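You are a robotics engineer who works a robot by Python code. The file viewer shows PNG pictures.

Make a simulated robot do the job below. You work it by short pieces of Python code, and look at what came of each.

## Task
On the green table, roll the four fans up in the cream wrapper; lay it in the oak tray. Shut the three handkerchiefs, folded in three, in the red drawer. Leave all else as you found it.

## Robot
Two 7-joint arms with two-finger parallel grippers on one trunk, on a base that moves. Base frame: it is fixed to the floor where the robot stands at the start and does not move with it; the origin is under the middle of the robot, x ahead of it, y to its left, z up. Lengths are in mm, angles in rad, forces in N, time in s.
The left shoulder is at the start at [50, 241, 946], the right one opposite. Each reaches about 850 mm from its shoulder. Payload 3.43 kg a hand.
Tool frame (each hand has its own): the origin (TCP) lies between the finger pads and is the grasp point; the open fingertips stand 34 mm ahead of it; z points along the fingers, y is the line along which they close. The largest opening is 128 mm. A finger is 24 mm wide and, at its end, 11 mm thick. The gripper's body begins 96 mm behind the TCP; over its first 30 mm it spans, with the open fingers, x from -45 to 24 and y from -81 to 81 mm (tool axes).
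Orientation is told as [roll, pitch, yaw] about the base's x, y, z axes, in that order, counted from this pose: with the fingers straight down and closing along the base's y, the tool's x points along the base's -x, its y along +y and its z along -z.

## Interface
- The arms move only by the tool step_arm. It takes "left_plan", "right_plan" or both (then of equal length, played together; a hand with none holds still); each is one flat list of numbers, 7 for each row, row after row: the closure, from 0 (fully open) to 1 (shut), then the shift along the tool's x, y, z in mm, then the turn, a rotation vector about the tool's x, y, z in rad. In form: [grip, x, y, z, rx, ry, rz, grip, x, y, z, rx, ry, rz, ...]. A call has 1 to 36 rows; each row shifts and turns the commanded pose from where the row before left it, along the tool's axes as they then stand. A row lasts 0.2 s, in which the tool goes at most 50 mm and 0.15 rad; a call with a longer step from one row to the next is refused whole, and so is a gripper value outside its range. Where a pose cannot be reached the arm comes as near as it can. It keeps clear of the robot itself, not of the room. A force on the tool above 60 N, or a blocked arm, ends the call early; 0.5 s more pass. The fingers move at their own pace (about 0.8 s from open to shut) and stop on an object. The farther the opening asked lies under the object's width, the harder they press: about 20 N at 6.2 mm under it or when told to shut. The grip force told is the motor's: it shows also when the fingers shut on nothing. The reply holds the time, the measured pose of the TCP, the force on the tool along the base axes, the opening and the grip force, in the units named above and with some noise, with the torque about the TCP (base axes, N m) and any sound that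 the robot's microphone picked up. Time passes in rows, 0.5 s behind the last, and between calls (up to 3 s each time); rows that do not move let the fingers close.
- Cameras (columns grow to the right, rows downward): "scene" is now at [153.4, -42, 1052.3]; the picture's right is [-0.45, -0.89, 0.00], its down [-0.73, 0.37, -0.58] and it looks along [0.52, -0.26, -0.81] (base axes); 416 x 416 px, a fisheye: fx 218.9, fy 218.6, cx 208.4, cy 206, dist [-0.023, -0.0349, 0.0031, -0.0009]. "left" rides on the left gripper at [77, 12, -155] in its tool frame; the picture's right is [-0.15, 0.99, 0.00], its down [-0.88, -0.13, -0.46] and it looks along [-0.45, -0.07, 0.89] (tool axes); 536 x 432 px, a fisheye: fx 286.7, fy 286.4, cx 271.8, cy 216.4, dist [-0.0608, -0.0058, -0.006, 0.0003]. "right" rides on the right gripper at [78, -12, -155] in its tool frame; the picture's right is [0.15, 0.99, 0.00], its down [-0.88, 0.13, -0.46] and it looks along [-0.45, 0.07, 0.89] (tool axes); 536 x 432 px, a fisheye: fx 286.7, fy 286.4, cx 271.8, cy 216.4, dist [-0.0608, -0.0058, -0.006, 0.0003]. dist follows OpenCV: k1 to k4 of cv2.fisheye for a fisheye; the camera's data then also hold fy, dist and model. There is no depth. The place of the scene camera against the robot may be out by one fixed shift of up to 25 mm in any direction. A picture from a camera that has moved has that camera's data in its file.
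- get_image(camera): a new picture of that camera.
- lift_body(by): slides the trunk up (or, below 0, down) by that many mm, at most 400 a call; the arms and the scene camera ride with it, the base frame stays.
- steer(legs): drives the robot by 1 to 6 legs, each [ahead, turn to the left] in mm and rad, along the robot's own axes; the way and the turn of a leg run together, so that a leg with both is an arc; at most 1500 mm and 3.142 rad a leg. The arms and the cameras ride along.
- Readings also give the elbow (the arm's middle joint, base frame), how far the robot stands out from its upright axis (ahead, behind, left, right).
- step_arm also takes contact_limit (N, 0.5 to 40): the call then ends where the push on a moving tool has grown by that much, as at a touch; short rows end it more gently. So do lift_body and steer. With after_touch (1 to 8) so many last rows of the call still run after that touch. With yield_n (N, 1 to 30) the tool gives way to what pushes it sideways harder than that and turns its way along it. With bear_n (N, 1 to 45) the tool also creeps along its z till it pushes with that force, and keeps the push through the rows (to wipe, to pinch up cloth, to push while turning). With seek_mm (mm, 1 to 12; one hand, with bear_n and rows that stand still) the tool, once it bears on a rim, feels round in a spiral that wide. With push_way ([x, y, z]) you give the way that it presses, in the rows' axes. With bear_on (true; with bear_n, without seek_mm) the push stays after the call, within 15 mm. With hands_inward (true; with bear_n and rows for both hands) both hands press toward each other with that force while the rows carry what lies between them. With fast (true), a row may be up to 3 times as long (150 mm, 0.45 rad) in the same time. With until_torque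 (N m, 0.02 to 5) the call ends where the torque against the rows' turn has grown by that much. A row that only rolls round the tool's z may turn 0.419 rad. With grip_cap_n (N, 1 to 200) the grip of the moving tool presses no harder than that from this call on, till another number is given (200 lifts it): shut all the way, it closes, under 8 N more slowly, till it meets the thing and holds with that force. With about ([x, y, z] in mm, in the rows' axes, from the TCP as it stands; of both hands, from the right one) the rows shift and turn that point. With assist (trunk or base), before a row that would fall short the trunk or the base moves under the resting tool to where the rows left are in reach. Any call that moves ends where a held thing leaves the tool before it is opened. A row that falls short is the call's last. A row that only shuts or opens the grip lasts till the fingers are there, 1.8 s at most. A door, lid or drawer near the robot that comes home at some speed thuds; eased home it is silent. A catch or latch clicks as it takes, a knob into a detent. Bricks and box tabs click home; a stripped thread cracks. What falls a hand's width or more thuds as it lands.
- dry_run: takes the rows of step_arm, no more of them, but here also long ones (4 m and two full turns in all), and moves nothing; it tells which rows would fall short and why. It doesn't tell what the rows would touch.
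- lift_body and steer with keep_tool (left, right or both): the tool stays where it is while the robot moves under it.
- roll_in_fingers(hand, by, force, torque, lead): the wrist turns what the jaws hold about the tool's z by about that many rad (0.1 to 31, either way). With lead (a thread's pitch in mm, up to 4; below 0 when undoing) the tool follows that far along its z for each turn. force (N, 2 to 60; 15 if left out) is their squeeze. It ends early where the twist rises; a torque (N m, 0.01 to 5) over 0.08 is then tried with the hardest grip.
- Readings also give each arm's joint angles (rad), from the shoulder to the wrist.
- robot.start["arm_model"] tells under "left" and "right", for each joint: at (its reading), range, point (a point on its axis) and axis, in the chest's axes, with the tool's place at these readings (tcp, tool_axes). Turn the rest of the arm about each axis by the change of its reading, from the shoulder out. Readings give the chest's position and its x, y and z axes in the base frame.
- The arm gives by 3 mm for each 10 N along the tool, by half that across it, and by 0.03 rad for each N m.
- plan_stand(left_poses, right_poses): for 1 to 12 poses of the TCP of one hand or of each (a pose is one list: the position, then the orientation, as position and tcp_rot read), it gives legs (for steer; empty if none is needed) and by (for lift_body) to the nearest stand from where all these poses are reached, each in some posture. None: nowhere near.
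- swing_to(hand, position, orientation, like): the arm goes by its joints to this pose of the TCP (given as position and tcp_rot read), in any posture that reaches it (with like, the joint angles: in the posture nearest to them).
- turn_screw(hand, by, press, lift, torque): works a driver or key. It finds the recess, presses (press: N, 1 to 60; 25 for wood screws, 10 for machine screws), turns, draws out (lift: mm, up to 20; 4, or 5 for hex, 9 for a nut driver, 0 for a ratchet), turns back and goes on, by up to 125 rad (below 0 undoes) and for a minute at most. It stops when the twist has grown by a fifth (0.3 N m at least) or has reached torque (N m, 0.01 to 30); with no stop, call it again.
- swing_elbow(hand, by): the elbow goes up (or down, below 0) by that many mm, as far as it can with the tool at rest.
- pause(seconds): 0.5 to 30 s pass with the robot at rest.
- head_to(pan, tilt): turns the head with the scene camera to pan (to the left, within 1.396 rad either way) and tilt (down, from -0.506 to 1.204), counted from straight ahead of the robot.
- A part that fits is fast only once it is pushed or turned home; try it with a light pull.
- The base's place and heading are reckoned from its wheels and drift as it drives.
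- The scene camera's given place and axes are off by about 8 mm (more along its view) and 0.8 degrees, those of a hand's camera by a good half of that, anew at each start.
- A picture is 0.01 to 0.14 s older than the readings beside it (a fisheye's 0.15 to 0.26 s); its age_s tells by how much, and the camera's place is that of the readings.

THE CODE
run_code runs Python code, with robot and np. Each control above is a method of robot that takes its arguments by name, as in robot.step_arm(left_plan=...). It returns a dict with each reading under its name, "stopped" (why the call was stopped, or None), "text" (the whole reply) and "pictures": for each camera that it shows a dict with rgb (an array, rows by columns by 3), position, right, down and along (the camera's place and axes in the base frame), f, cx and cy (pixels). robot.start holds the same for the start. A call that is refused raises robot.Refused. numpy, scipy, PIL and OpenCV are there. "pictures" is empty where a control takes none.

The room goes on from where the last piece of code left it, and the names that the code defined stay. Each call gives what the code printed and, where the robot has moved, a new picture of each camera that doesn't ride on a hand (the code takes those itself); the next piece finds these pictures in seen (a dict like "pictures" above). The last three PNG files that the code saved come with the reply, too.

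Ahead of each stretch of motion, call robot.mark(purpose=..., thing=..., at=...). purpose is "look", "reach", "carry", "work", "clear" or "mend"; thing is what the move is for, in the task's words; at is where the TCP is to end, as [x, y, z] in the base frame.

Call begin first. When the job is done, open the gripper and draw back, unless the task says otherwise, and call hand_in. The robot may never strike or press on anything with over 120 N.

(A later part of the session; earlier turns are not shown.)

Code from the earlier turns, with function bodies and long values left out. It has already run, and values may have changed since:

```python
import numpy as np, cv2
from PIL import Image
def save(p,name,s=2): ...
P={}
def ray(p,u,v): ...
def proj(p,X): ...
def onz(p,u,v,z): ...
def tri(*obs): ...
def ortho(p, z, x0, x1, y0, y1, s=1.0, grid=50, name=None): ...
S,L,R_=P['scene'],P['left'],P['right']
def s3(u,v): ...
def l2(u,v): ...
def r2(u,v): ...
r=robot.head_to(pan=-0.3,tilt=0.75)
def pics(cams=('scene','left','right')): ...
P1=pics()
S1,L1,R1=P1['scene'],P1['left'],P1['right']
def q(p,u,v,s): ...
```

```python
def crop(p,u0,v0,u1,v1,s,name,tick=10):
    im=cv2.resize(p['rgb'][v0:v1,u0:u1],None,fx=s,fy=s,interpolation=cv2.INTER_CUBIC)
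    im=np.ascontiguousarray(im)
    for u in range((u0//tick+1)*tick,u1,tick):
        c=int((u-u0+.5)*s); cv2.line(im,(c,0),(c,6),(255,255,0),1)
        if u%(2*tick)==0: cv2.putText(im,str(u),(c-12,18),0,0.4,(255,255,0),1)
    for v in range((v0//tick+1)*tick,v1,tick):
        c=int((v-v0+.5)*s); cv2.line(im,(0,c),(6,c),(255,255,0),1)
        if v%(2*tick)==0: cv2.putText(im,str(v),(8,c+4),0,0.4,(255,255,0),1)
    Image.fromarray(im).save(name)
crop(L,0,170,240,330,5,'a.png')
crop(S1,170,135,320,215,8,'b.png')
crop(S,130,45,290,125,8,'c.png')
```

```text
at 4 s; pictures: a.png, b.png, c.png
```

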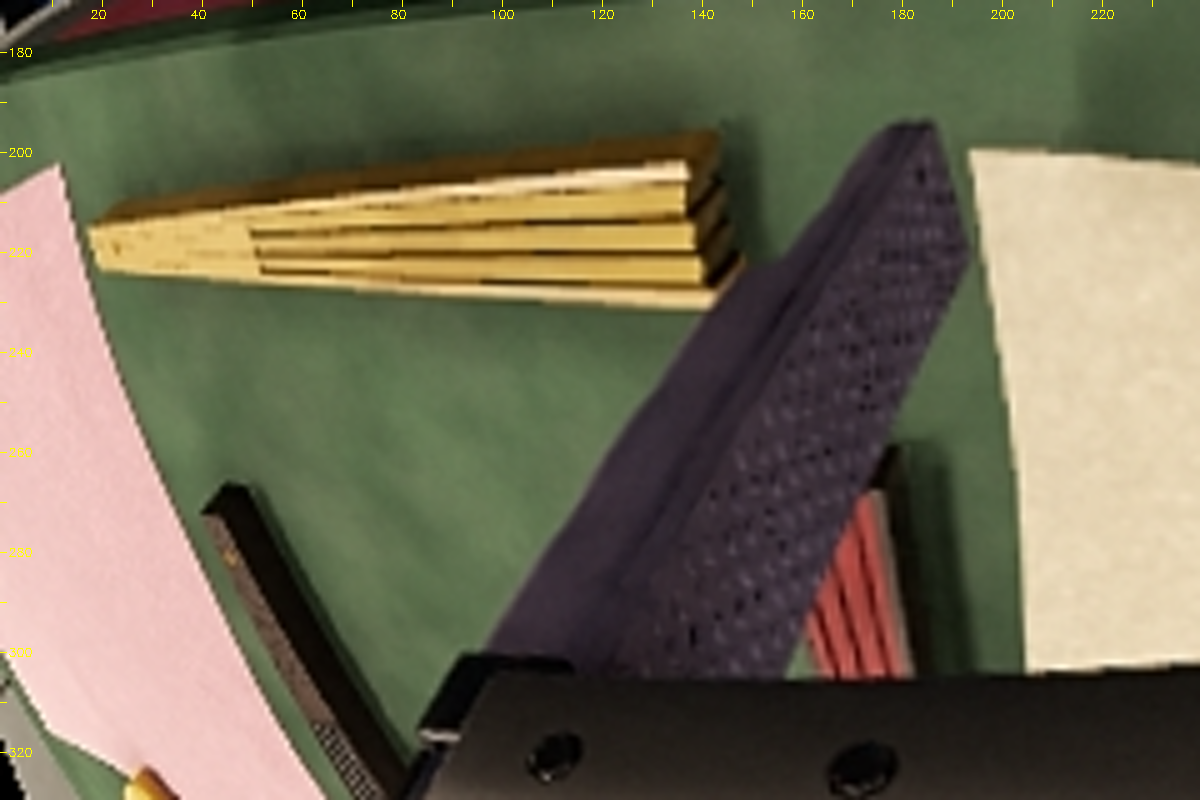

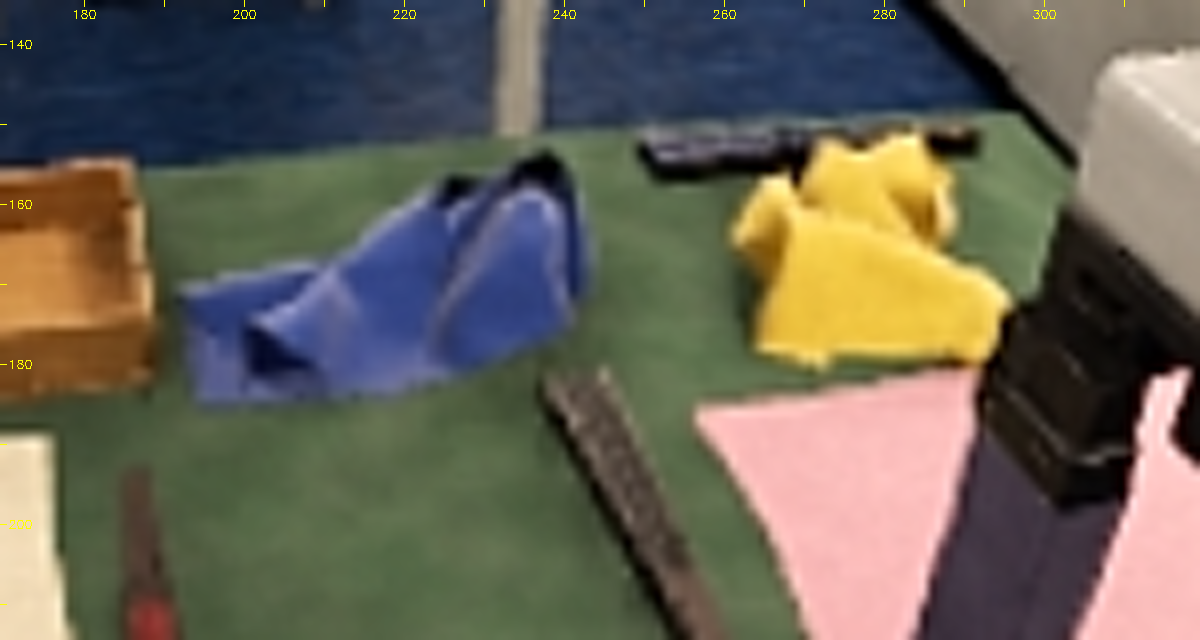

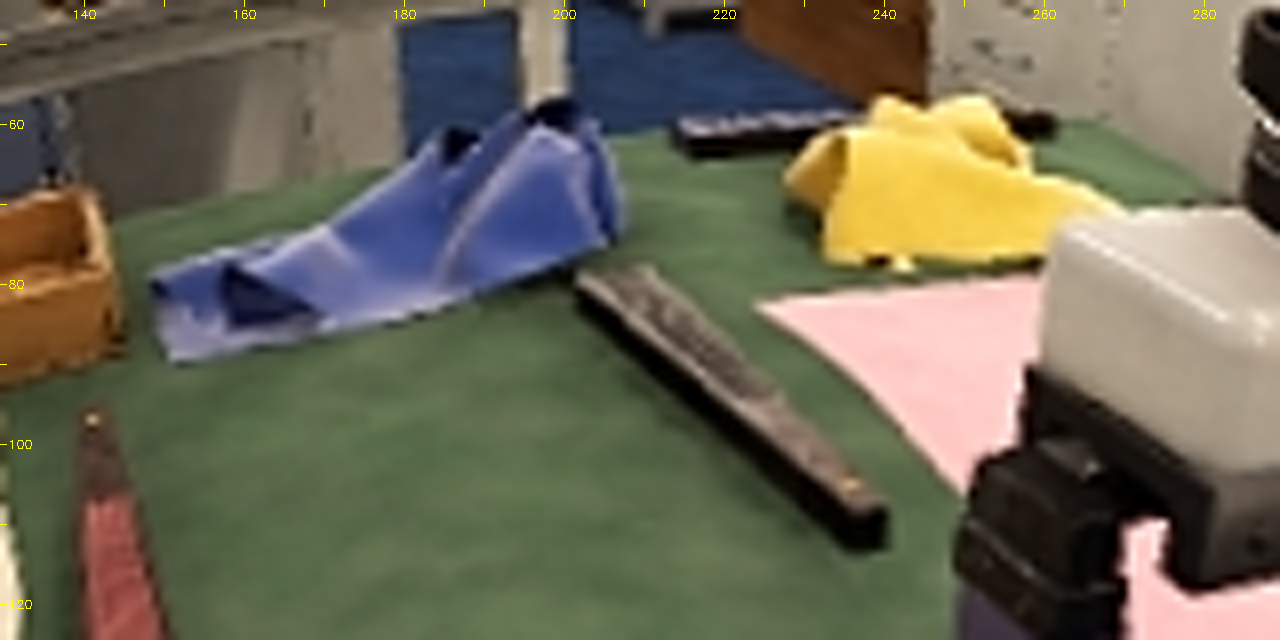

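```python
from scipy.optimize import least_squares
from scipy.spatial.transform import Rotation as Rot
for PP in (P,P1):
    for c in PP: PP[c]['cam']=c
def pics(cams=('scene','left','right')):
    o={}
    for c in cams:
        p=robot.get_image(camera=c)['pictures'][c]; p['cam']=c; o[c]=p
    return o
CAL={c:np.zeros(6) for c in ('scene','left','right')}
def corr(p,cal=None):
    v=(cal or CAL)[p['cam']]
    M=np.stack([p['right'],p['down'],p['along']],1)
    o=dict(p); o['position']=p['position']+M@v[:3]
    M2=M@Rot.from_rotvec(v[3:]).as_matrix()
    o['right'],o['down'],o['along']=M2.T
    return o
OBS={
'wNR':[s3(398,499),l2(388,400),q(L1,453,295,2),q(S1,541,810,3)],
'wNL':[s3(48,631),l2(962,409),q(L1,822,309,2),q(R1,970,524,2),q(S1,230,829,3)],
'wFR':[s3(389,292),q(S1,529,568,3)],
'pNL':[s3(829,408),l2(24,406),r2(396,541),q(L1,158,316,2),q(R1,453,373,2),q(S1,863,759,3)],
'pNR':[s3(1061,378),r2(4,403),q(L1,22,346,2),q(R1,151,304,2),q(S1,1071,704,3)],
'pFL':[(S,223.8,82.5),(S1,256.2,185.5),q(L1,214,565,2)],
'pFR':[(L,9,316),q(L1,80,544,2)],
'hR':[s3(712,594),q(L1,289,252,2),q(R1,567,320,2),r2(579,407),l2(191,298),q(S1,762,880,3)],
'hL':[s3(565,636),q(L1,392,242,2),q(R1,681,351,2),l2(322,282),q(S1,645,897,3)],
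'dBL':[s3(391,718),l2(546,261),r2(862,463),q(L1,545,231,2),q(R1,780,378,2),q(S1,500,923,3)],
'dBR':[s3(858,581),r2(370,326),q(R1,425,273,2),q(S1,876,858,3)],
'rivD':[(S,235.5,104.7),(L,45.4,280.6),q(R1,471,520,2),q(L1,208,433,2)],
'rivR':[(S,140.7,96.7),q(L1,427,570,2)],
}
plane={'wNR','wNL','wFR','pNL','pNR','pFL','pFR'}
def BA(OBS,plane,zprior=None,verbose=True):
    names=list(OBS); X0=np.array([tri(*OBS[n])[0] for n in names])
    cams=['scene','left','right']
    def unpack(x): return {c:x[6*i:6*i+6]*np.array([1,1,1,.01,.01,.01]) for i,c in enumerate(cams)},x[18],x[19:].reshape(-1,3)
    def res(x):
        cal,z,X=unpack(x); r=[]
        for n,Xi in zip(names,X):
            for p,u,v in OBS[n]: r+=list((proj(corr(p,cal),Xi)-[u,v])/0.5)
            if n in plane: r.append((Xi[2]-z-1)/0.7)
        for c in cams:
            s=(12,.012) if c=='scene' else (3.5,.006)
            r+=list(cal[c][:3]/s[0])+list(cal[c][3:]/s[1])
        if zprior: r.append((z-zprior)/0.5)
        return np.array(r)
    x0=np.r_[np.zeros(18),777,X0.ravel()]
    o=least_squares(res,x0,loss='soft_l1')
    cal,z,X=unpack(o.x)
    if verbose:
        print('z',z); 
        for c in cams: print(c,cal[c].round(4))
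        for n,Xi in zip(names,X): print(n,Xi.round(1),[round(float(np.linalg.norm(proj(corr(p,cal),Xi)-[u,v])),1) for p,u,v in OBS[n]])
    return cal,z,dict(zip(names,X))
np.set_printoptions(suppress=True,linewidth=160)
cal,ZT,XX=BA(OBS,plane)
```

```text
z 777.8330529147069
scene [-11.0637   0.3627  14.3198  -0.0073  -0.0117   0.0053]
left [ 0.3545 -4.4543 -1.9849 -0.0012  0.0034 -0.0114]
right [ 2.079  -1.3093 -2.5403 -0.0077  0.0068  0.0023]
wNR [473.6 -31.9 778.9] [0.3, 0.2, 0.5, 0.4]
wNL [516.2 268.2 778.8] [0.8, 0.5, 0.2, 0.9, 0.2]
wFR [794.5 -84.3 778.7] [0.5, 0.3]
pNL [ 429.3 -320.7  778.5] [0.3, 0.3, 0.2, 0.2, 0.6, 0.9]
pNR [ 393.7 -600.3  778.8] [0.2, 0.3, 0.3, 0.3, 0.2]
pFL [ 719.5 -363.3  779.2] [0.7, 1.5, 5.7]
pFR [ 686.2 -652.7  778.9] [0.3, 0.3]
hR [ 418.3 -231.8  633. ] [1.0, 0.2, 0.4, 0.5, 0.2, 3.5]
hL [ 433.2 -112.4  632.7] [0.5, 1.1, 1.2, 1.1, 1.6]
dBL [456.8  41.7 582.2] [0.6, 0.2, 1.2, 0.1, 1.9, 0.9]
dBR [ 397.8 -385.5  583.7] [0.3, 0.4, 1.3, 0.3]
rivD [ 549.6 -295.3  794.2] [0.7, 0.2, 0.4, 1.7]
rivR [ 720.7 -108.4  797.5] [0.1, 0.1]
at 4 s; pictures: none, as the robot has not moved
```

```python
CAL.update(cal)
PHI=-0.139
O0=np.array([490.,282.])  # rough; near left corner of table
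def T(u,v,z=0.):  # table frame (u forward, v left; v=0 at left edge) -> base
    c,s=np.cos(PHI),np.sin(PHI)
    u,v,z=np.broadcast_arrays(u,v,z)
    return np.stack([O0[0]+c*u-s*v,O0[1]+s*u+c*v,ZT+z],-1)
def Ti(X):
    X=np.asarray(X,float);c,s=np.cos(PHI),np.sin(PHI); dx=X[...,0]-O0[0];dy=X[...,1]-O0[1]
    return np.stack([c*dx+s*dy,-s*dx+c*dy,X[...,2]-ZT],-1)
def top(p,z,u0,u1,v0,v1,s=1.0,grid=50,name=None,alpha=0.2,gamma=1):
    p=corr(p)
    us=u1-np.arange(int((u1-u0)*s))/s; vs=v1-np.arange(int((v1-v0)*s))/s
    U,V=np.meshgrid(us,vs,indexing='ij'); pts=T(U,V,z)
    uv=proj(p,pts).astype(np.float32)
    im=cv2.remap(p['rgb'],uv[...,0],uv[...,1],cv2.INTER_CUBIC)
    d=pts-p['position']; im[(d@p['along'])/np.linalg.norm(d,axis=-1)<0.2]=0
    if gamma!=1: im=(255*(im/255.)**gamma).astype(np.uint8)
    im=np.ascontiguousarray(im)
    if grid:
        ov=im.copy()
        gu=np.arange(np.ceil(u0/grid)*grid,u1,grid); gv=np.arange(np.ceil(v0/grid)*grid,v1,grid)
        for x in gu: r=int(round((u1-x)*s)); cv2.line(ov,(0,r),(im.shape[1],r),(0,255,255),1)
        for y in gv: c=int(round((v1-y)*s)); cv2.line(ov,(c,0),(c,im.shape[0]),(0,255,255),1)
        im=cv2.addWeighted(im,1-alpha,ov,alpha,0)
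        for x in gu: cv2.putText(im,str(int(x)),(2,int(round((u1-x)*s))-2),0,0.4,(255,60,0),1)
        for y in gv: cv2.putText(im,str(int(y)),(int(round((v1-y)*s))+2,12),0,0.4,(255,60,0),1)
    if name: Image.fromarray(im).save(name)
    return im
top(S1,0,-60,640,-980,60,1.25,50,'a.png')
top(L1,0,-60,640,-980,60,1.25,50,'b.png')
top(L1,17,-20,300,-620,-300,3,20,'c.png');
```

```text
at 4 s; pictures: a.png, b.png, c.png
```

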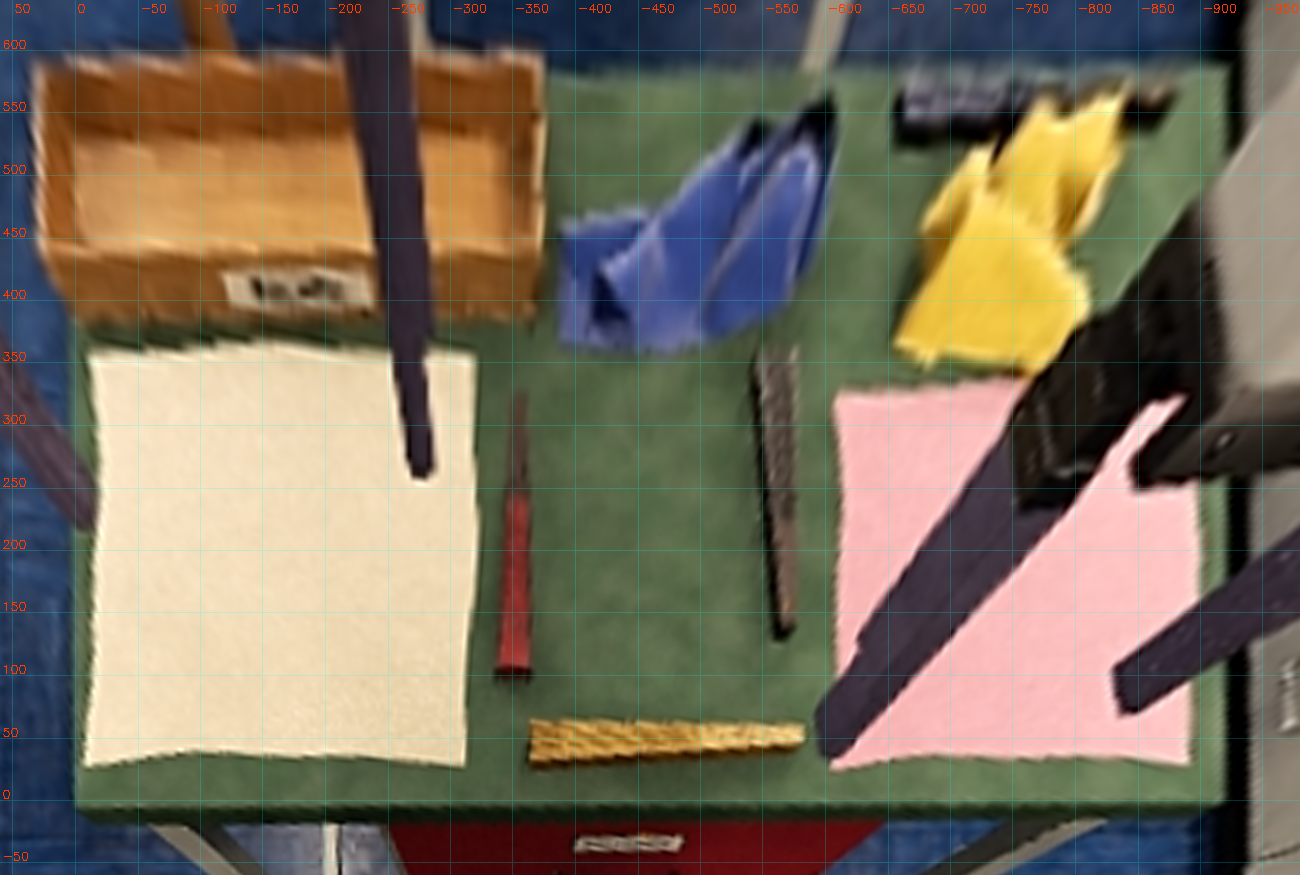

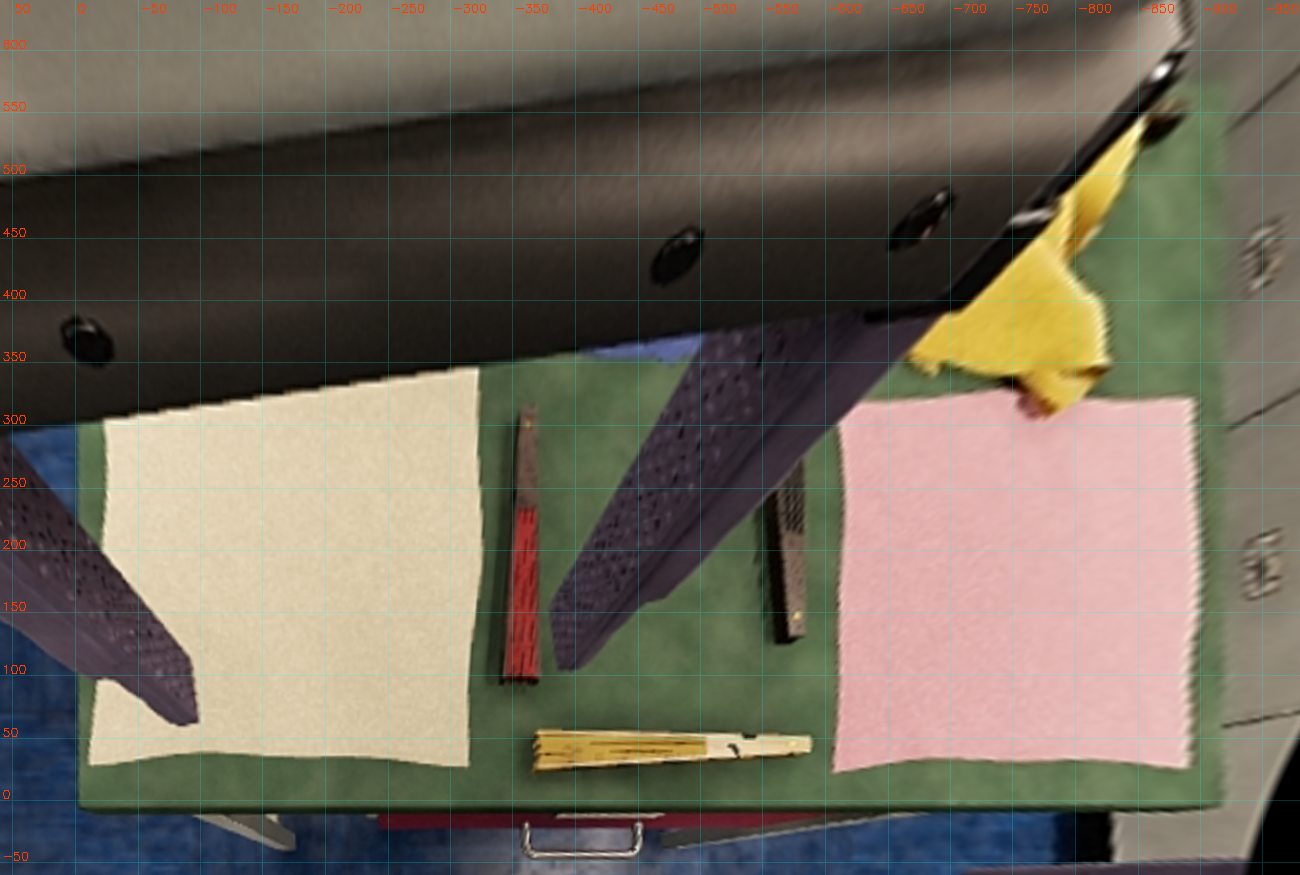

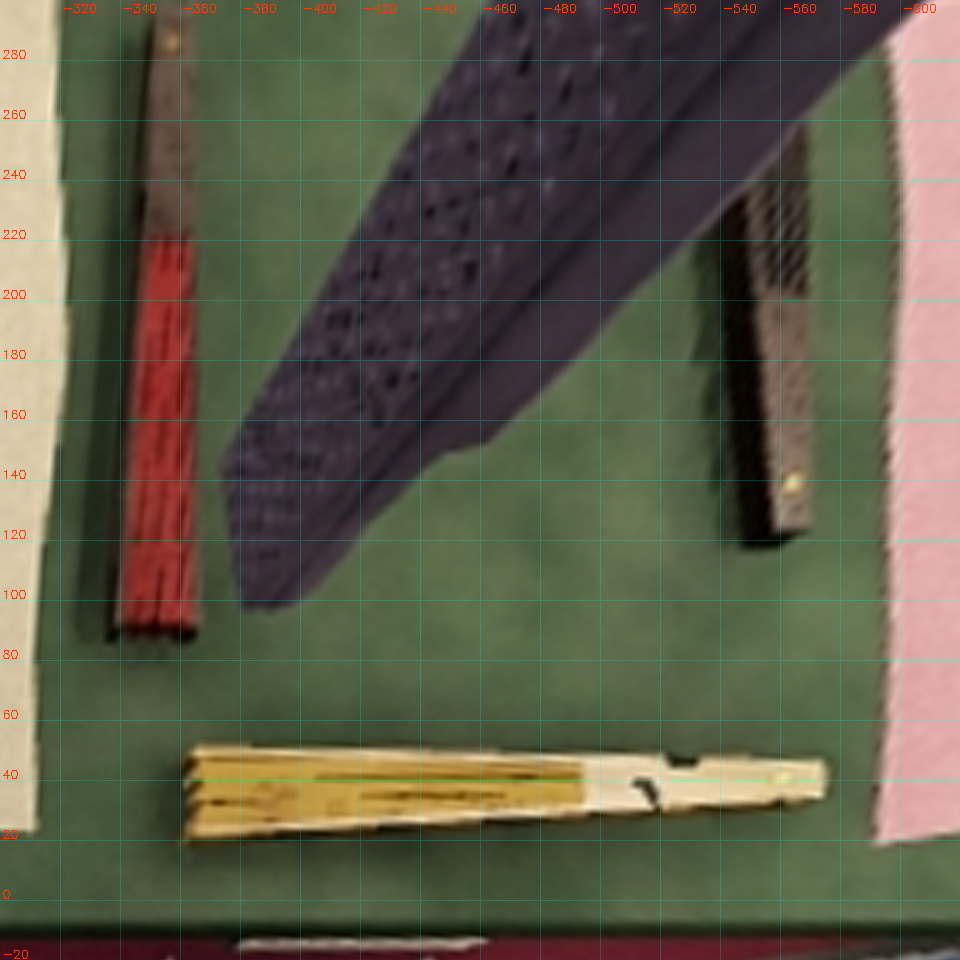

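```python
R0=np.diag([-1.,1.,-1.])
def rpy2R(a): return Rot.from_euler('xyz',a).as_matrix()@R0
def R2rpy(M): return Rot.from_matrix(M@R0.T).as_euler('xyz')
def Rz(a): return Rot.from_rotvec([0,0,a]).as_matrix()
def Ry(a): return Rot.from_rotvec([0,a,0]).as_matrix()
def Rx(a): return Rot.from_rotvec([a,0,0]).as_matrix()
def ori(yaw=0,fwd=0,side=0):
    # table-frame: yaw about vertical, then lean: fwd>0 fingers point forward, side>0 fingers point left
    return Rz(PHI)@Ry(-fwd)@Rx(side)@Rz(yaw)@R0
def pose(u,v,z,M): return list(map(float,T(u,v,z)))+list(map(float,R2rpy(M)))
for fw in (0,0.15,0.3,0.45):
    for yaw in (np.pi/2,):
        r=robot.plan_stand(right_poses=[pose(545,-740,36,ori(yaw,fw))])
        print(fw,yaw,r['text'] if r else r)
r=robot.plan_stand(left_poses=[pose(455,-180,40,ori(-np.pi/2,0))]); print(r['text'])
crop(R1,280,0,536,140,5,'a.png')
crop(R_,280,0,536,140,5,'b.png')
```

```text
0 1.5707963267948966 legs: [[0.0, -0.36], [1281.6, 0.0], [0.0, 0.36]]
by: 0.0
0.15 1.5707963267948966 legs: [[0.0, -1.19], [403.9, 0.0], [0.0, 2.238]]
by: -200.0
0.3 1.5707963267948966 legs: [[0.0, -1.19], [403.9, 0.0], [0.0, 2.238]]
by: -200.0
0.45 1.5707963267948966 legs: [[0.0, -0.588], [270.4, 0.0], [0.0, 0.85]]
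by: -200.0
legs: [[225.0, 0.0], [0.0, -1.047]]
by: -200.0
at 4 s; pictures: scene, a.png, b.png
```

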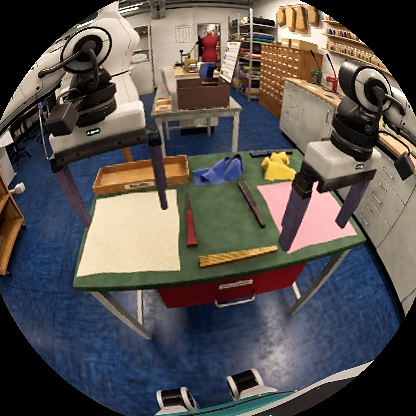

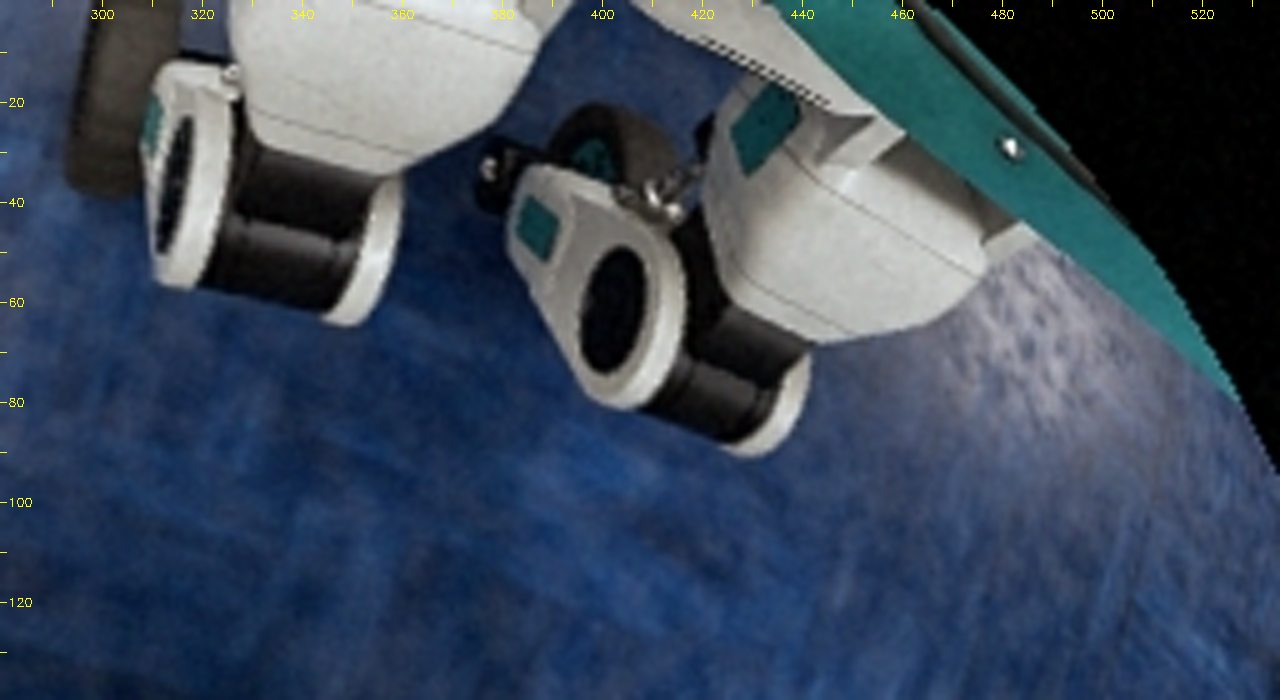

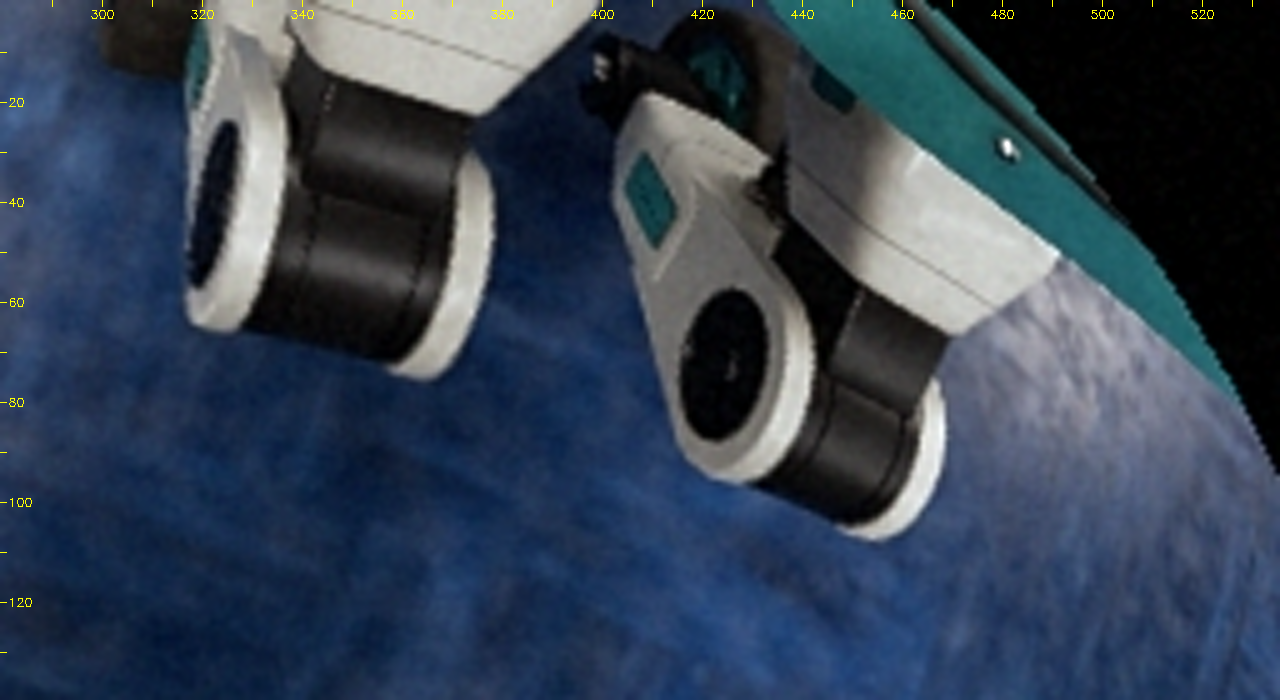

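```python
AM=robot.start['arm_model']
def fk(h,qq,full=False):
    m=AM[h]; Rr=np.eye(3); t=np.zeros(3); pts=[];axs=[]
    for i in range(7):
        a=np.array(m['axis'][i]);a=a/np.linalg.norm(a);p=np.array(m['point'][i])
        pts.append(Rr@p+t);axs.append(Rr@a)
        Ri=Rot.from_rotvec(a*(qq[i]-m['at'][i])).as_matrix()
        t=t+Rr@(p-Ri@p); Rr=Rr@Ri
    P_=Rr@np.array(m['tcp'])+t; M=Rr@np.array(m['tool_axes']).T
    return (P_,M,np.array(pts),np.array(axs)) if full else (P_,M)
def ik(h,Pc,Mc,q0,it=100):
    rg=np.array(AM[h]['range']); qq=np.array(q0,float)
    for _ in range(it):
        p,M,pts,axs=fk(h,qq,True)
        e=np.r_[(Pc-p)/300,Rot.from_matrix(Mc@M.T).as_rotvec()]
        if np.linalg.norm(e)<2e-4: break
        J=np.vstack([np.cross(axs,p-pts).T/300,axs.T])
        dq=J.T@np.linalg.solve(J@J.T+1e-3*np.eye(6),e)
        dq*=min(1,0.3/np.abs(dq).max())
        qq=np.clip(qq+dq,rg[:,0]+.02,rg[:,1]-.02)
    return qq,np.linalg.norm(e[:3])*300,np.linalg.norm(e[3:])
def reach(h,stand,u,v,z,M,q0=None,show=True):
    ub,vb,hd,cz=stand
    c=T(ub,vb,0); c[2]=cz; Rb=Rz(PHI+hd)
    Pc=Rb.T@(T(u,v,z)-c); Mc=Rb.T@M
    best=None
    for q7 in ([0,-2,2] if q0 is None else [None]):
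        s=np.array(AM[h]['at']) if q0 is None else np.array(q0)
        if q7 is not None: s[6]=q7
        o=ik(h,Pc,Mc,s)
        if best is None or o[1]+300*o[2]<best[1]+300*best[2]-.1: best=o
    if show: print(h,(u,v,z),'q',best[0].round(2),'err %.1f %.3f'%best[1:])
    return best
st=(-205,-385,0.35,1100)
for fw in (0,.1,.2,.3): reach('right',st,540,-735,36,ori(-np.pi/2,fw))
for st in [(-205,-385,0.35,1147),(-205,-385,0.15,1147)]:
    print(st)
    reach('right',st,38,-460,36,ori(-np.pi/2))
    reach('right',st,230,-165,36,ori(-np.pi/2))
    reach('left',st,190,-355,36,ori(0))
    reach('left',st,190,-355,36,ori(np.pi))
    reach('right',st,235,-557,36,ori(0))
    reach('right',st,235,-557,36,ori(np.pi))
    reach('left',st,230,-165,36,ori(np.pi/2))
    reach('left',st,355,-55,36,ori(-np.pi/2))
    reach('right',st,355,-275,36,ori(np.pi/2))
    reach('left',st,450,-182,40,ori(np.pi/2,.3))
r=robot.get_image(camera='scene'); print(r.keys())
print(fk('left',[1.881, 0.276, -1.557, 1.443, -1.283, 1.707, -1.951]))
```

```text
right (540, -735, 36) q [ 1.53  0.74 -1.89  0.35 -1.24  1.41 -1.63] err 20.7 0.021
right (540, -735, 36) q [ 1.5   0.7  -1.77  0.24 -1.34  1.36 -1.69] err 0.0 0.000
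right (540, -735, 36) q [ 1.55  0.92 -1.8   0.68 -1.41  1.21 -1.47] err 0.0 0.000
right (540, -735, 36) q [ 1.57  1.03 -1.83  0.9  -1.48  1.08 -1.35] err 0.0 0.000
(-205, -385, 0.35, 1147)
right (38, -460, 36) q [ 1.48  0.74 -2.02  2.49 -2.05  1.38  0.71] err 42.5 0.116
right (230, -165, 36) q [ 1.51 -0.05 -1.83  1.14 -1.51  1.32 -0.03] err 0.0 0.000
left (190, -355, 36) q [ 1.46 -0.11 -1.76  1.41 -1.66  1.38 -1.95] err 0.0 0.000
left (190, -355, 36) q [ 1.55 -0.14 -1.87  1.41 -1.54  1.28  1.2 ] err 0.0 0.000
right (235, -557, 36) q [ 1.58  1.25 -1.93  2.14 -1.76  1.27 -1.87] err 0.0 0.000
right (235, -557, 36) q [ 1.63  1.24 -1.99  2.14 -1.76  1.26  1.28] err 0.0 0.000
left (230, -165, 36) q [ 1.49  0.31 -1.76  1.46 -1.63  1.35 -0.76] err 0.0 0.000
left (355, -55, 36) q [ 1.44 -0.07 -1.83  0.28 -1.37  1.38  1.57] err 0.0 0.000
right (355, -275, 36) q [ 1.56  0.21 -1.91  1.07 -1.41  1.27  2.76] err 0.0 0.000
left (450, -182, 40) q [ 1.42 -0.23 -1.77  0.37 -1.54  1.08 -1.29] err 21.5 0.009
(-205, -385, 0.15, 1147)
right (38, -460, 36) q [ 1.55  0.53 -2.    2.46 -1.93  1.31  0.56] err 0.0 0.000
right (230, -165, 36) q [ 1.47 -0.38 -1.82  0.79 -1.49  1.35 -0.25] err 0.0 0.000
left (190, -355, 36) q [ 1.47  0.13 -1.76  1.62 -1.68  1.37 -1.78] err 0.0 0.000
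left (190, -355, 36) q [ 1.57  0.11 -1.88  1.62 -1.58  1.26  1.37] err 0.0 0.000
right (235, -557, 36) q [ 1.56  0.92 -1.88  1.96 -1.7   1.28 -1.93] err 0.0 0.000
right (235, -557, 36) q [ 1.61  0.91 -1.94  1.96 -1.68  1.25  1.22] err 0.0 0.000
left (230, -165, 36) q [ 1.5   0.61 -1.78  1.7  -1.67  1.33 -0.62] err 0.0 0.000
left (355, -55, 36) q [ 1.53  0.45 -1.87  0.95 -1.41  1.29  1.9 ] err 0.0 0.000
right (355, -275, 36) q [ 1.5  -0.17 -1.9   0.63 -1.36  1.33  2.51] err 0.0 0.000
left (450, -182, 40) q [ 1.44  0.14 -1.71  0.74 -1.69  1.1  -1.06] err 0.0 0.000
dict_keys(['stopped', 'text', 'taken', 'pictures'])
(array([466.95163993,  38.85923838, -97.55417129]), array([[-0.99999482, -0.00218903, -0.00320331],
       [-0.00218817,  1.00000078,  0.00169587],
       [ 0.00319809,  0.00170393, -1.00000014]]))
at 4 s; pictures: none, as the robot has not moved
```

```python
def endstand(r,start=(-0.1,1.1,0.002)):
    x,y,h=start
    for a,t in r['legs']:
        if abs(t)<1e-6: x+=a*np.cos(h);y+=a*np.sin(h)
        else: x+=a/t*(np.sin(h+t)-np.sin(h)); y+=a/t*(np.cos(h)-np.cos(h+t))
        h+=t
    return Ti([x,y,0])[:2].round(0),round(h-PHI,2),r['by']
for uu in (430,460,490,510,530):
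  for vl,vr in ((-55,-560),(-100,-640)):
    for du in (0,130):
        try:
            r=robot.plan_stand(left_poses=[pose(uu-du-60,vl,36,ori(np.pi/2,0.1))],right_poses=[pose(uu,vr,36,ori(-np.pi/2,0.25))])
            print(uu,vl,vr,du,endstand(r) if r and r.get('legs') is not None else r and r['text'])
        except Exception as e: print(uu,e)
```

```text
430 -55 -560 0 (array([-213., -389.]), 0.14, -100.0)
430 -55 -560 130 (array([-213., -389.]), 0.14, -100.0)
430 -100 -640 0 (array([-203., -463.]), 0.14, -100.0)
430 -100 -640 130 (array([-203., -463.]), 0.14, -100.0)
460 -55 -560 0 (array([-213., -389.]), 0.14, -100.0)
460 -55 -560 130 (array([-213., -389.]), 0.14, -100.0)
460 -100 -640 0 (array([-203., -463.]), 0.14, -100.0)
460 -100 -640 130 (array([-203., -463.]), 0.14, -100.0)
490 -55 -560 0 legs: None
by: None
490 -55 -560 130 (array([-213., -389.]), 0.14, -100.0)
490 -100 -640 0 (array([ 805., -625.]), 0.14, 0.0)
490 -100 -640 130 (array([-203., -463.]), 0.14, -100.0)
510 -55 -560 0 (array([ 805., -625.]), 0.14, 0.0)
510 -55 -560 130 (array([-224., -314.]), 0.4, -200.0)
510 -100 -640 0 (array([ 805., -625.]), 0.14, 0.0)
510 -100 -640 130 (array([-203., -463.]), 0.14, -100.0)
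530 -55 -560 0 (array([ 805., -625.]), 0.14, 0.0)
530 -55 -560 130 legs: None
by: None
530 -100 -640 0 (array([ 805., -625.]), 0.14, 0.0)
530 -100 -640 130 (array([ 805., -625.]), 0.4, 0.0)
at 4 s; pictures: scene
```

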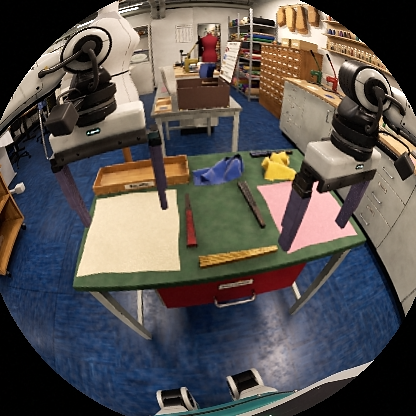

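```python
print('cabinet foot',onz(corr(S1),370,235,0),onz(corr(S1),400,320,0))
robot.mark(purpose='reach',thing='fans',at=[600,-215,1050])
r=robot.steer(legs=[[50,-0.85],[130,0.3],[83,0.76]]); print(r['text'])
ST=r
P2=pics()
save(P2['scene'],'scene.png',3); save(P2['left'],'left.png'); save(P2['right'],'right.png')
```

```text
cabinet foot [  655.21073338 -1680.9254669      0.        ] [ -219.03152912 -1440.6658887      0.        ]
time: 10.3
left_position: [667.5, 11.7, 1049.6]
left_tcp_rot: [0.003, 0.002, 0.206]
left_ft_force: [-1.0, -0.7, 2.8]
left_torque: [0.03, -0.03, -0.19]
left_gripper_width: 127.8
left_finger_force: 0.0
left_joint angles: [1.88, 0.274, -1.557, 1.442, -1.285, 1.709, -1.953]
left_elbow: [488.0, 247.0, 1240.0]
right_position: [614.1, -314.9, 1014.6]
right_tcp_rot: [0.0, 0.0, 0.206]
right_ft_force: [0.6, 0.4, 0.4]
right_torque: [0.12, 0.24, -0.02]
right_gripper_width: 127.8
right_finger_force: 0.1
right_joint angles: [1.988, 1.155, -1.665, 2.185, -1.267, 1.709, -2.1]
right_elbow: [502.0, -590.0, 1204.0]
trunk travel left (down, up): [-318.0, 83.0]
robot x, y, heading: [219.1, -122.2, 0.203]
stands out: [510.0, 280.0, 370.0, 580.0]
chest position: [218.3, -121.5, 1147.2]
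chest axes: [[0.9788, 0.2049, 0.0], [-0.2049, 0.9788, -0.0001], [0.0, 0.0001, 1.0]]
head pan, tilt: [-0.302, 0.752]
at 10 s; pictures: scene, scene.png, left.png, right.png
```

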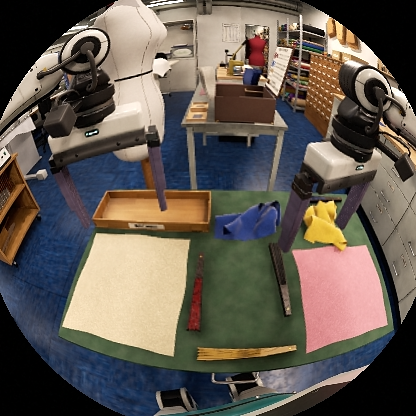

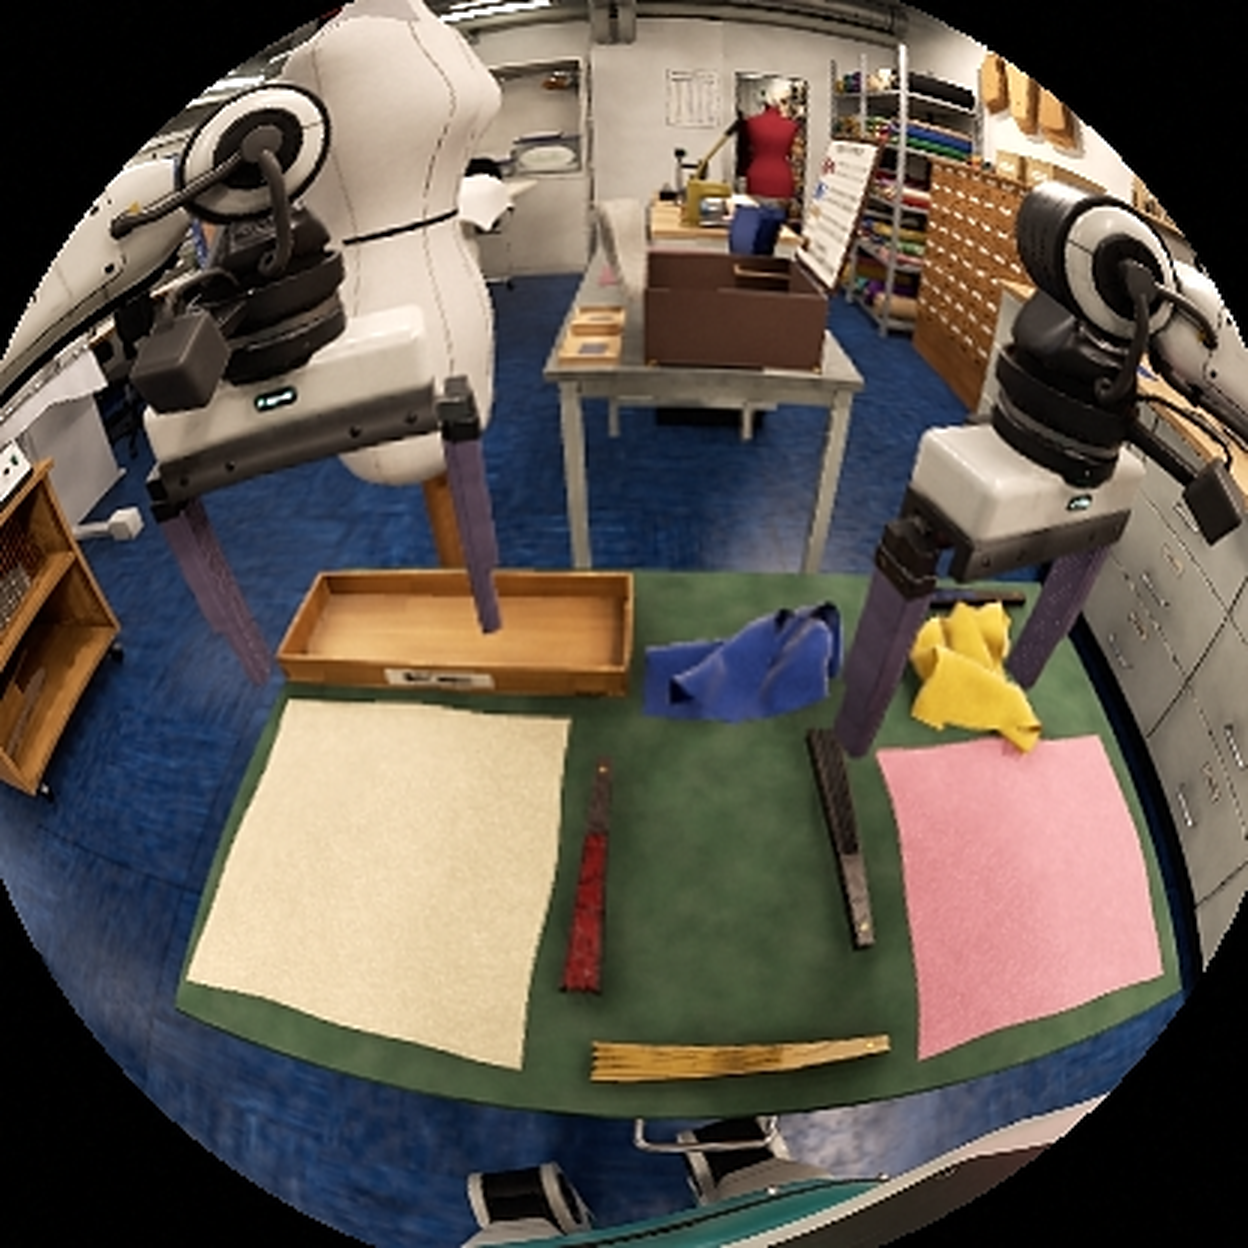

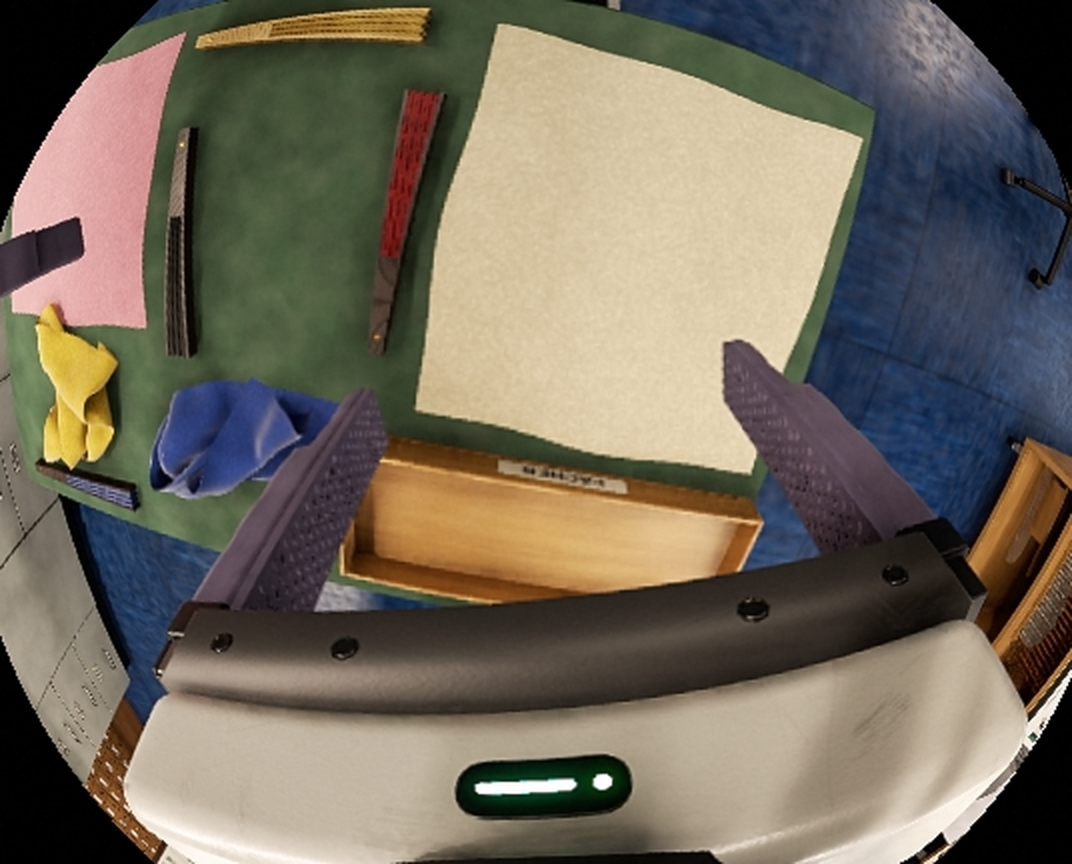

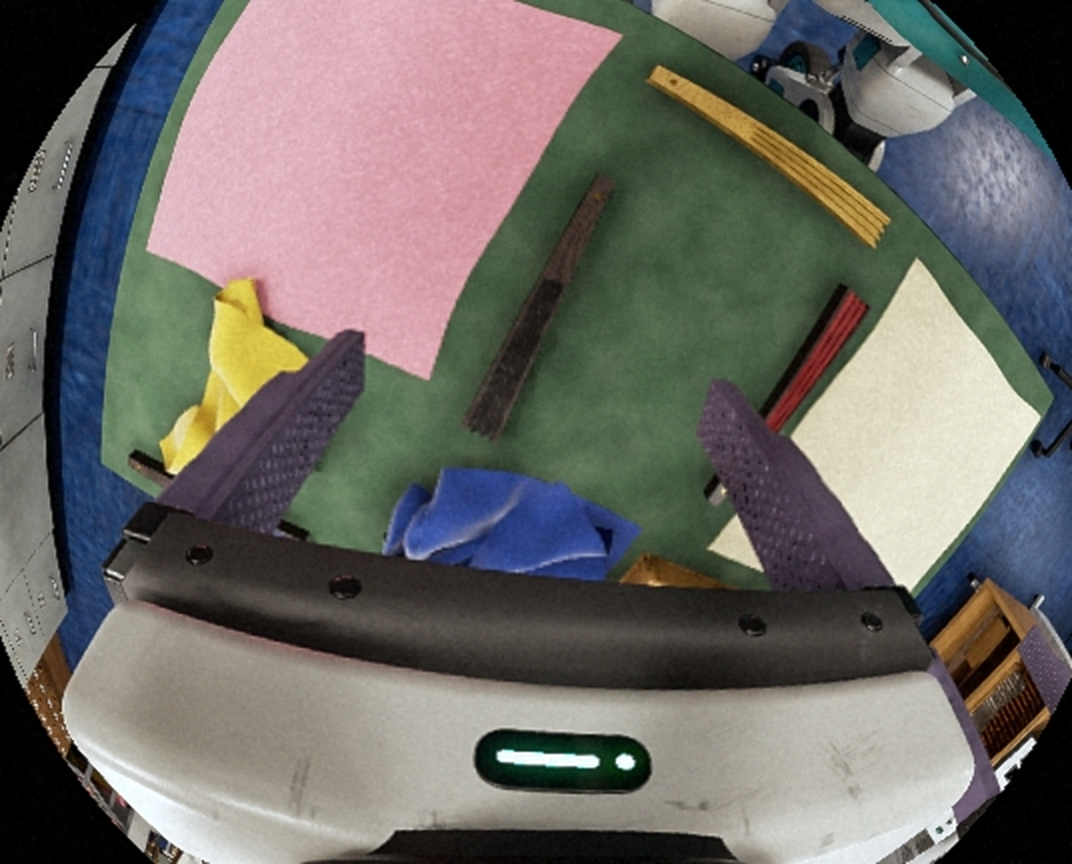

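```python
S2,L2,R2=P2['scene'],P2['left'],P2['right']
for PP in (P,P1):
    for c in PP: PP[c]['st']=0
for c in P2: P2[c]['st']=1
OBS['pFL']=OBS['pFL'][:2]; OBS['hR']=OBS['hR'][:5]
add={'wNR':[q(S2,521,1068,3),q(L2,498,24,2),q(R2,918,257,2)],
'wNL':[q(S2,187,977,3),q(L2,863,140,2),q(R2,1040,415,2)],
'wFR':[q(S2,571,719,3),q(L2,415,409,2),q(R2,707,548,2)],
'wFL':[q(S2,289,699,3),q(L2,752,473,2),q(S1,290,598,3)],
'pNL':[q(S2,920,1060,3),q(L2,186,32,2),q(R2,623,35,2)],
'pNR':[q(S2,1163,973,3)],
'pFL':[q(S2,877,752,3),q(L2,146,327,2),q(R2,429,380,2)],
'pFR':[q(S2,1100,736,3),q(R2,146,249,2)],
'rivD':[q(S2,862,930,3),q(L2,182,145,2),q(R2,598,197,2)],
'rivR':[q(S2,603,770,3),q(L2,377,337,2)],
'rivG':[q(S2,871,1044,3),q(R2,673,81,2),q(R1,505,418,2)],
'tNL':[q(S2,176,1005,3),q(L2,875,109,2),q(R2,1053,398,2)],
}
for k,v in add.items(): OBS[k]=OBS.get(k,[])+v
plane|={'wFL'}
def shiftp(p,d):
    o=dict(p);M=Rz(d[2]);c=np.array([600,-200,0.])
    o['position']=M@(p['position']-c)+c+[d[0],d[1],0]
    for k in('right','down','along'): o[k]=M@p[k]
    return o
def BA(OBS,plane,zprior=None,verbose=True):
    names=list(OBS); X0=np.array([tri(*OBS[n])[0] for n in names])
    cams=['scene','left','right']
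    def unpack(x): return {c:x[6*i:6*i+6]*np.array([1,1,1,.01,.01,.01]) for i,c in enumerate(cams)},x[18],x[19:22]*[1,1,.01],x[22:].reshape(-1,3)
    def cp(p,cal,d):
        o=corr(p,cal)
        return shiftp(o,d) if p.get('st',1)==0 else o
    def res(x):
        cal,z,d,X=unpack(x); r=[]; cache={}
        for n,Xi in zip(names,X):
            for p,u,v in OBS[n]:
                if id(p) not in cache: cache[id(p)]=cp(p,cal,d)
                r+=list((proj(cache[id(p)],Xi)-[u,v])/0.5)
            if n in plane: r.append((Xi[2]-z-1)/0.7)
        for c in cams:
            s=(12,.012) if c=='scene' else (3.5,.006)
            r+=list(cal[c][:3]/s[0])+list(cal[c][3:]/s[1])
        if zprior: r.append((z-zprior)/0.5)
        return np.array(r)
    x0=np.r_[np.zeros(18),777,0,0,0,X0.ravel()]
    o=least_squares(res,x0,loss='soft_l1')
    cal,z,d,X=unpack(o.x)
    if verbose:
        print('z',z,'odo',d); 
        for c in cams: print(c,cal[c].round(4))
        for n,Xi in zip(names,X): print(n,Xi.round(1),[round(float(np.linalg.norm(proj(cp(p,cal,d),Xi)-[u,v])),1) for p,u,v in OBS[n]])
    return cal,z,dict(zip(names,X)),d
cal,ZT,XX,dodo=BA(OBS,plane); CAL.update(cal)
PHI=-0.139+dodo[2]; O0=XX['tNL'][:2].copy(); print(PHI,O0)
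for k in XX: print(k,Ti(XX[k]).round(1))
top(S2,0,-60,640,-980,60,1.25,50,'a.png')
top(L2,0,-60,640,-980,60,1.25,50,'b.png')
top(R2,0,-60,640,-980,60,1.25,50,'c.png');
```

```text
z 775.2858106494406 odo [-4.74573822 -2.6813705   0.00143899]
scene [-8.0934  1.181  17.6023 -0.0106 -0.0128  0.0034]
left [-1.4032 -7.3744 -0.1941 -0.0001  0.0046 -0.0113]
right [ 1.6101 -4.5219 -1.4617 -0.0068  0.0062  0.0011]
wNR [466.1 -36.  776.4] [0.9, 0.5, 0.5, 0.6, 0.4, 0.6, 1.0]
wNL [508.4 263.9 776. ] [1.2, 0.7, 0.3, 0.8, 0.3, 0.1, 0.8, 0.9]
wFR [784.7 -88.  776.3] [0.8, 0.5, 0.5, 0.4, 0.8]
pNL [ 422.5 -324.4  775.8] [0.2, 0.4, 0.0, 0.3, 0.9, 1.4, 0.7, 0.2, 0.4]
pNR [ 387.7 -604.4  776.2] [0.4, 0.1, 0.7, 0.5, 0.7, 0.4]
pFL [ 713.2 -365.6  776.5] [0.3, 1.4, 0.5, 0.7, 0.4]
pFR [ 677.4 -646.9  776.6] [0.5, 1.0, 0.2, 0.5]
hR [ 411.5 -235.7  629.7] [0.7, 0.1, 0.4, 0.4, 0.1]
hL [ 426.5 -117.   628.5] [0.2, 0.7, 1.6, 0.9, 1.2]
dBL [449.3  37.8 578.7] [1.0, 0.2, 1.3, 0.1, 1.9, 0.9]
dBR [ 391.3 -389.8  580.9] [0.2, 0.4, 1.1, 0.3]
rivD [ 543.5 -298.9  790.3] [0.7, 0.6, 0.6, 1.6, 1.5, 0.7, 0.4]
rivR [ 716.8 -113.4  791.1] [0.3, 0.5, 0.6, 0.9]
wFL [827.  213.7 776.4] [0.1, 0.2, 0.7]
rivG [ 445.9 -282.6  791.8] [0.1, 0.1, 0.1]
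tNL [476.8 274.6 776.3] [0.2, 0.3, 0.3]
-0.13756101469957066 [476.83924388 274.61603495]
wNR [  31.9 -309.2    1.1]
wNL [32.7 -6.3  0.7]
wFR [ 354.7 -316.9    1. ]
pNL [  28.3 -600.8    0.5]
pNR [  32.2 -883.     1. ]
pFL [ 322.  -601.7    1.2]
pFR [ 325.  -885.3    1.3]
hR [   5.3 -514.5 -145.6]
hL [   3.8 -394.8 -146.8]
dBL [   5.2 -238.4 -196.6]
dBR [   6.4 -669.9 -194.4]
rivD [ 144.6 -559.    15. ]
rivR [ 290.9 -351.4   15.8]
wFL [355.2 -12.3   1.1]
rivG [  45.8 -556.2   16.5]
tNL [0. 0. 1.]
at 10 s; pictures: a.png, b.png, c.png
```

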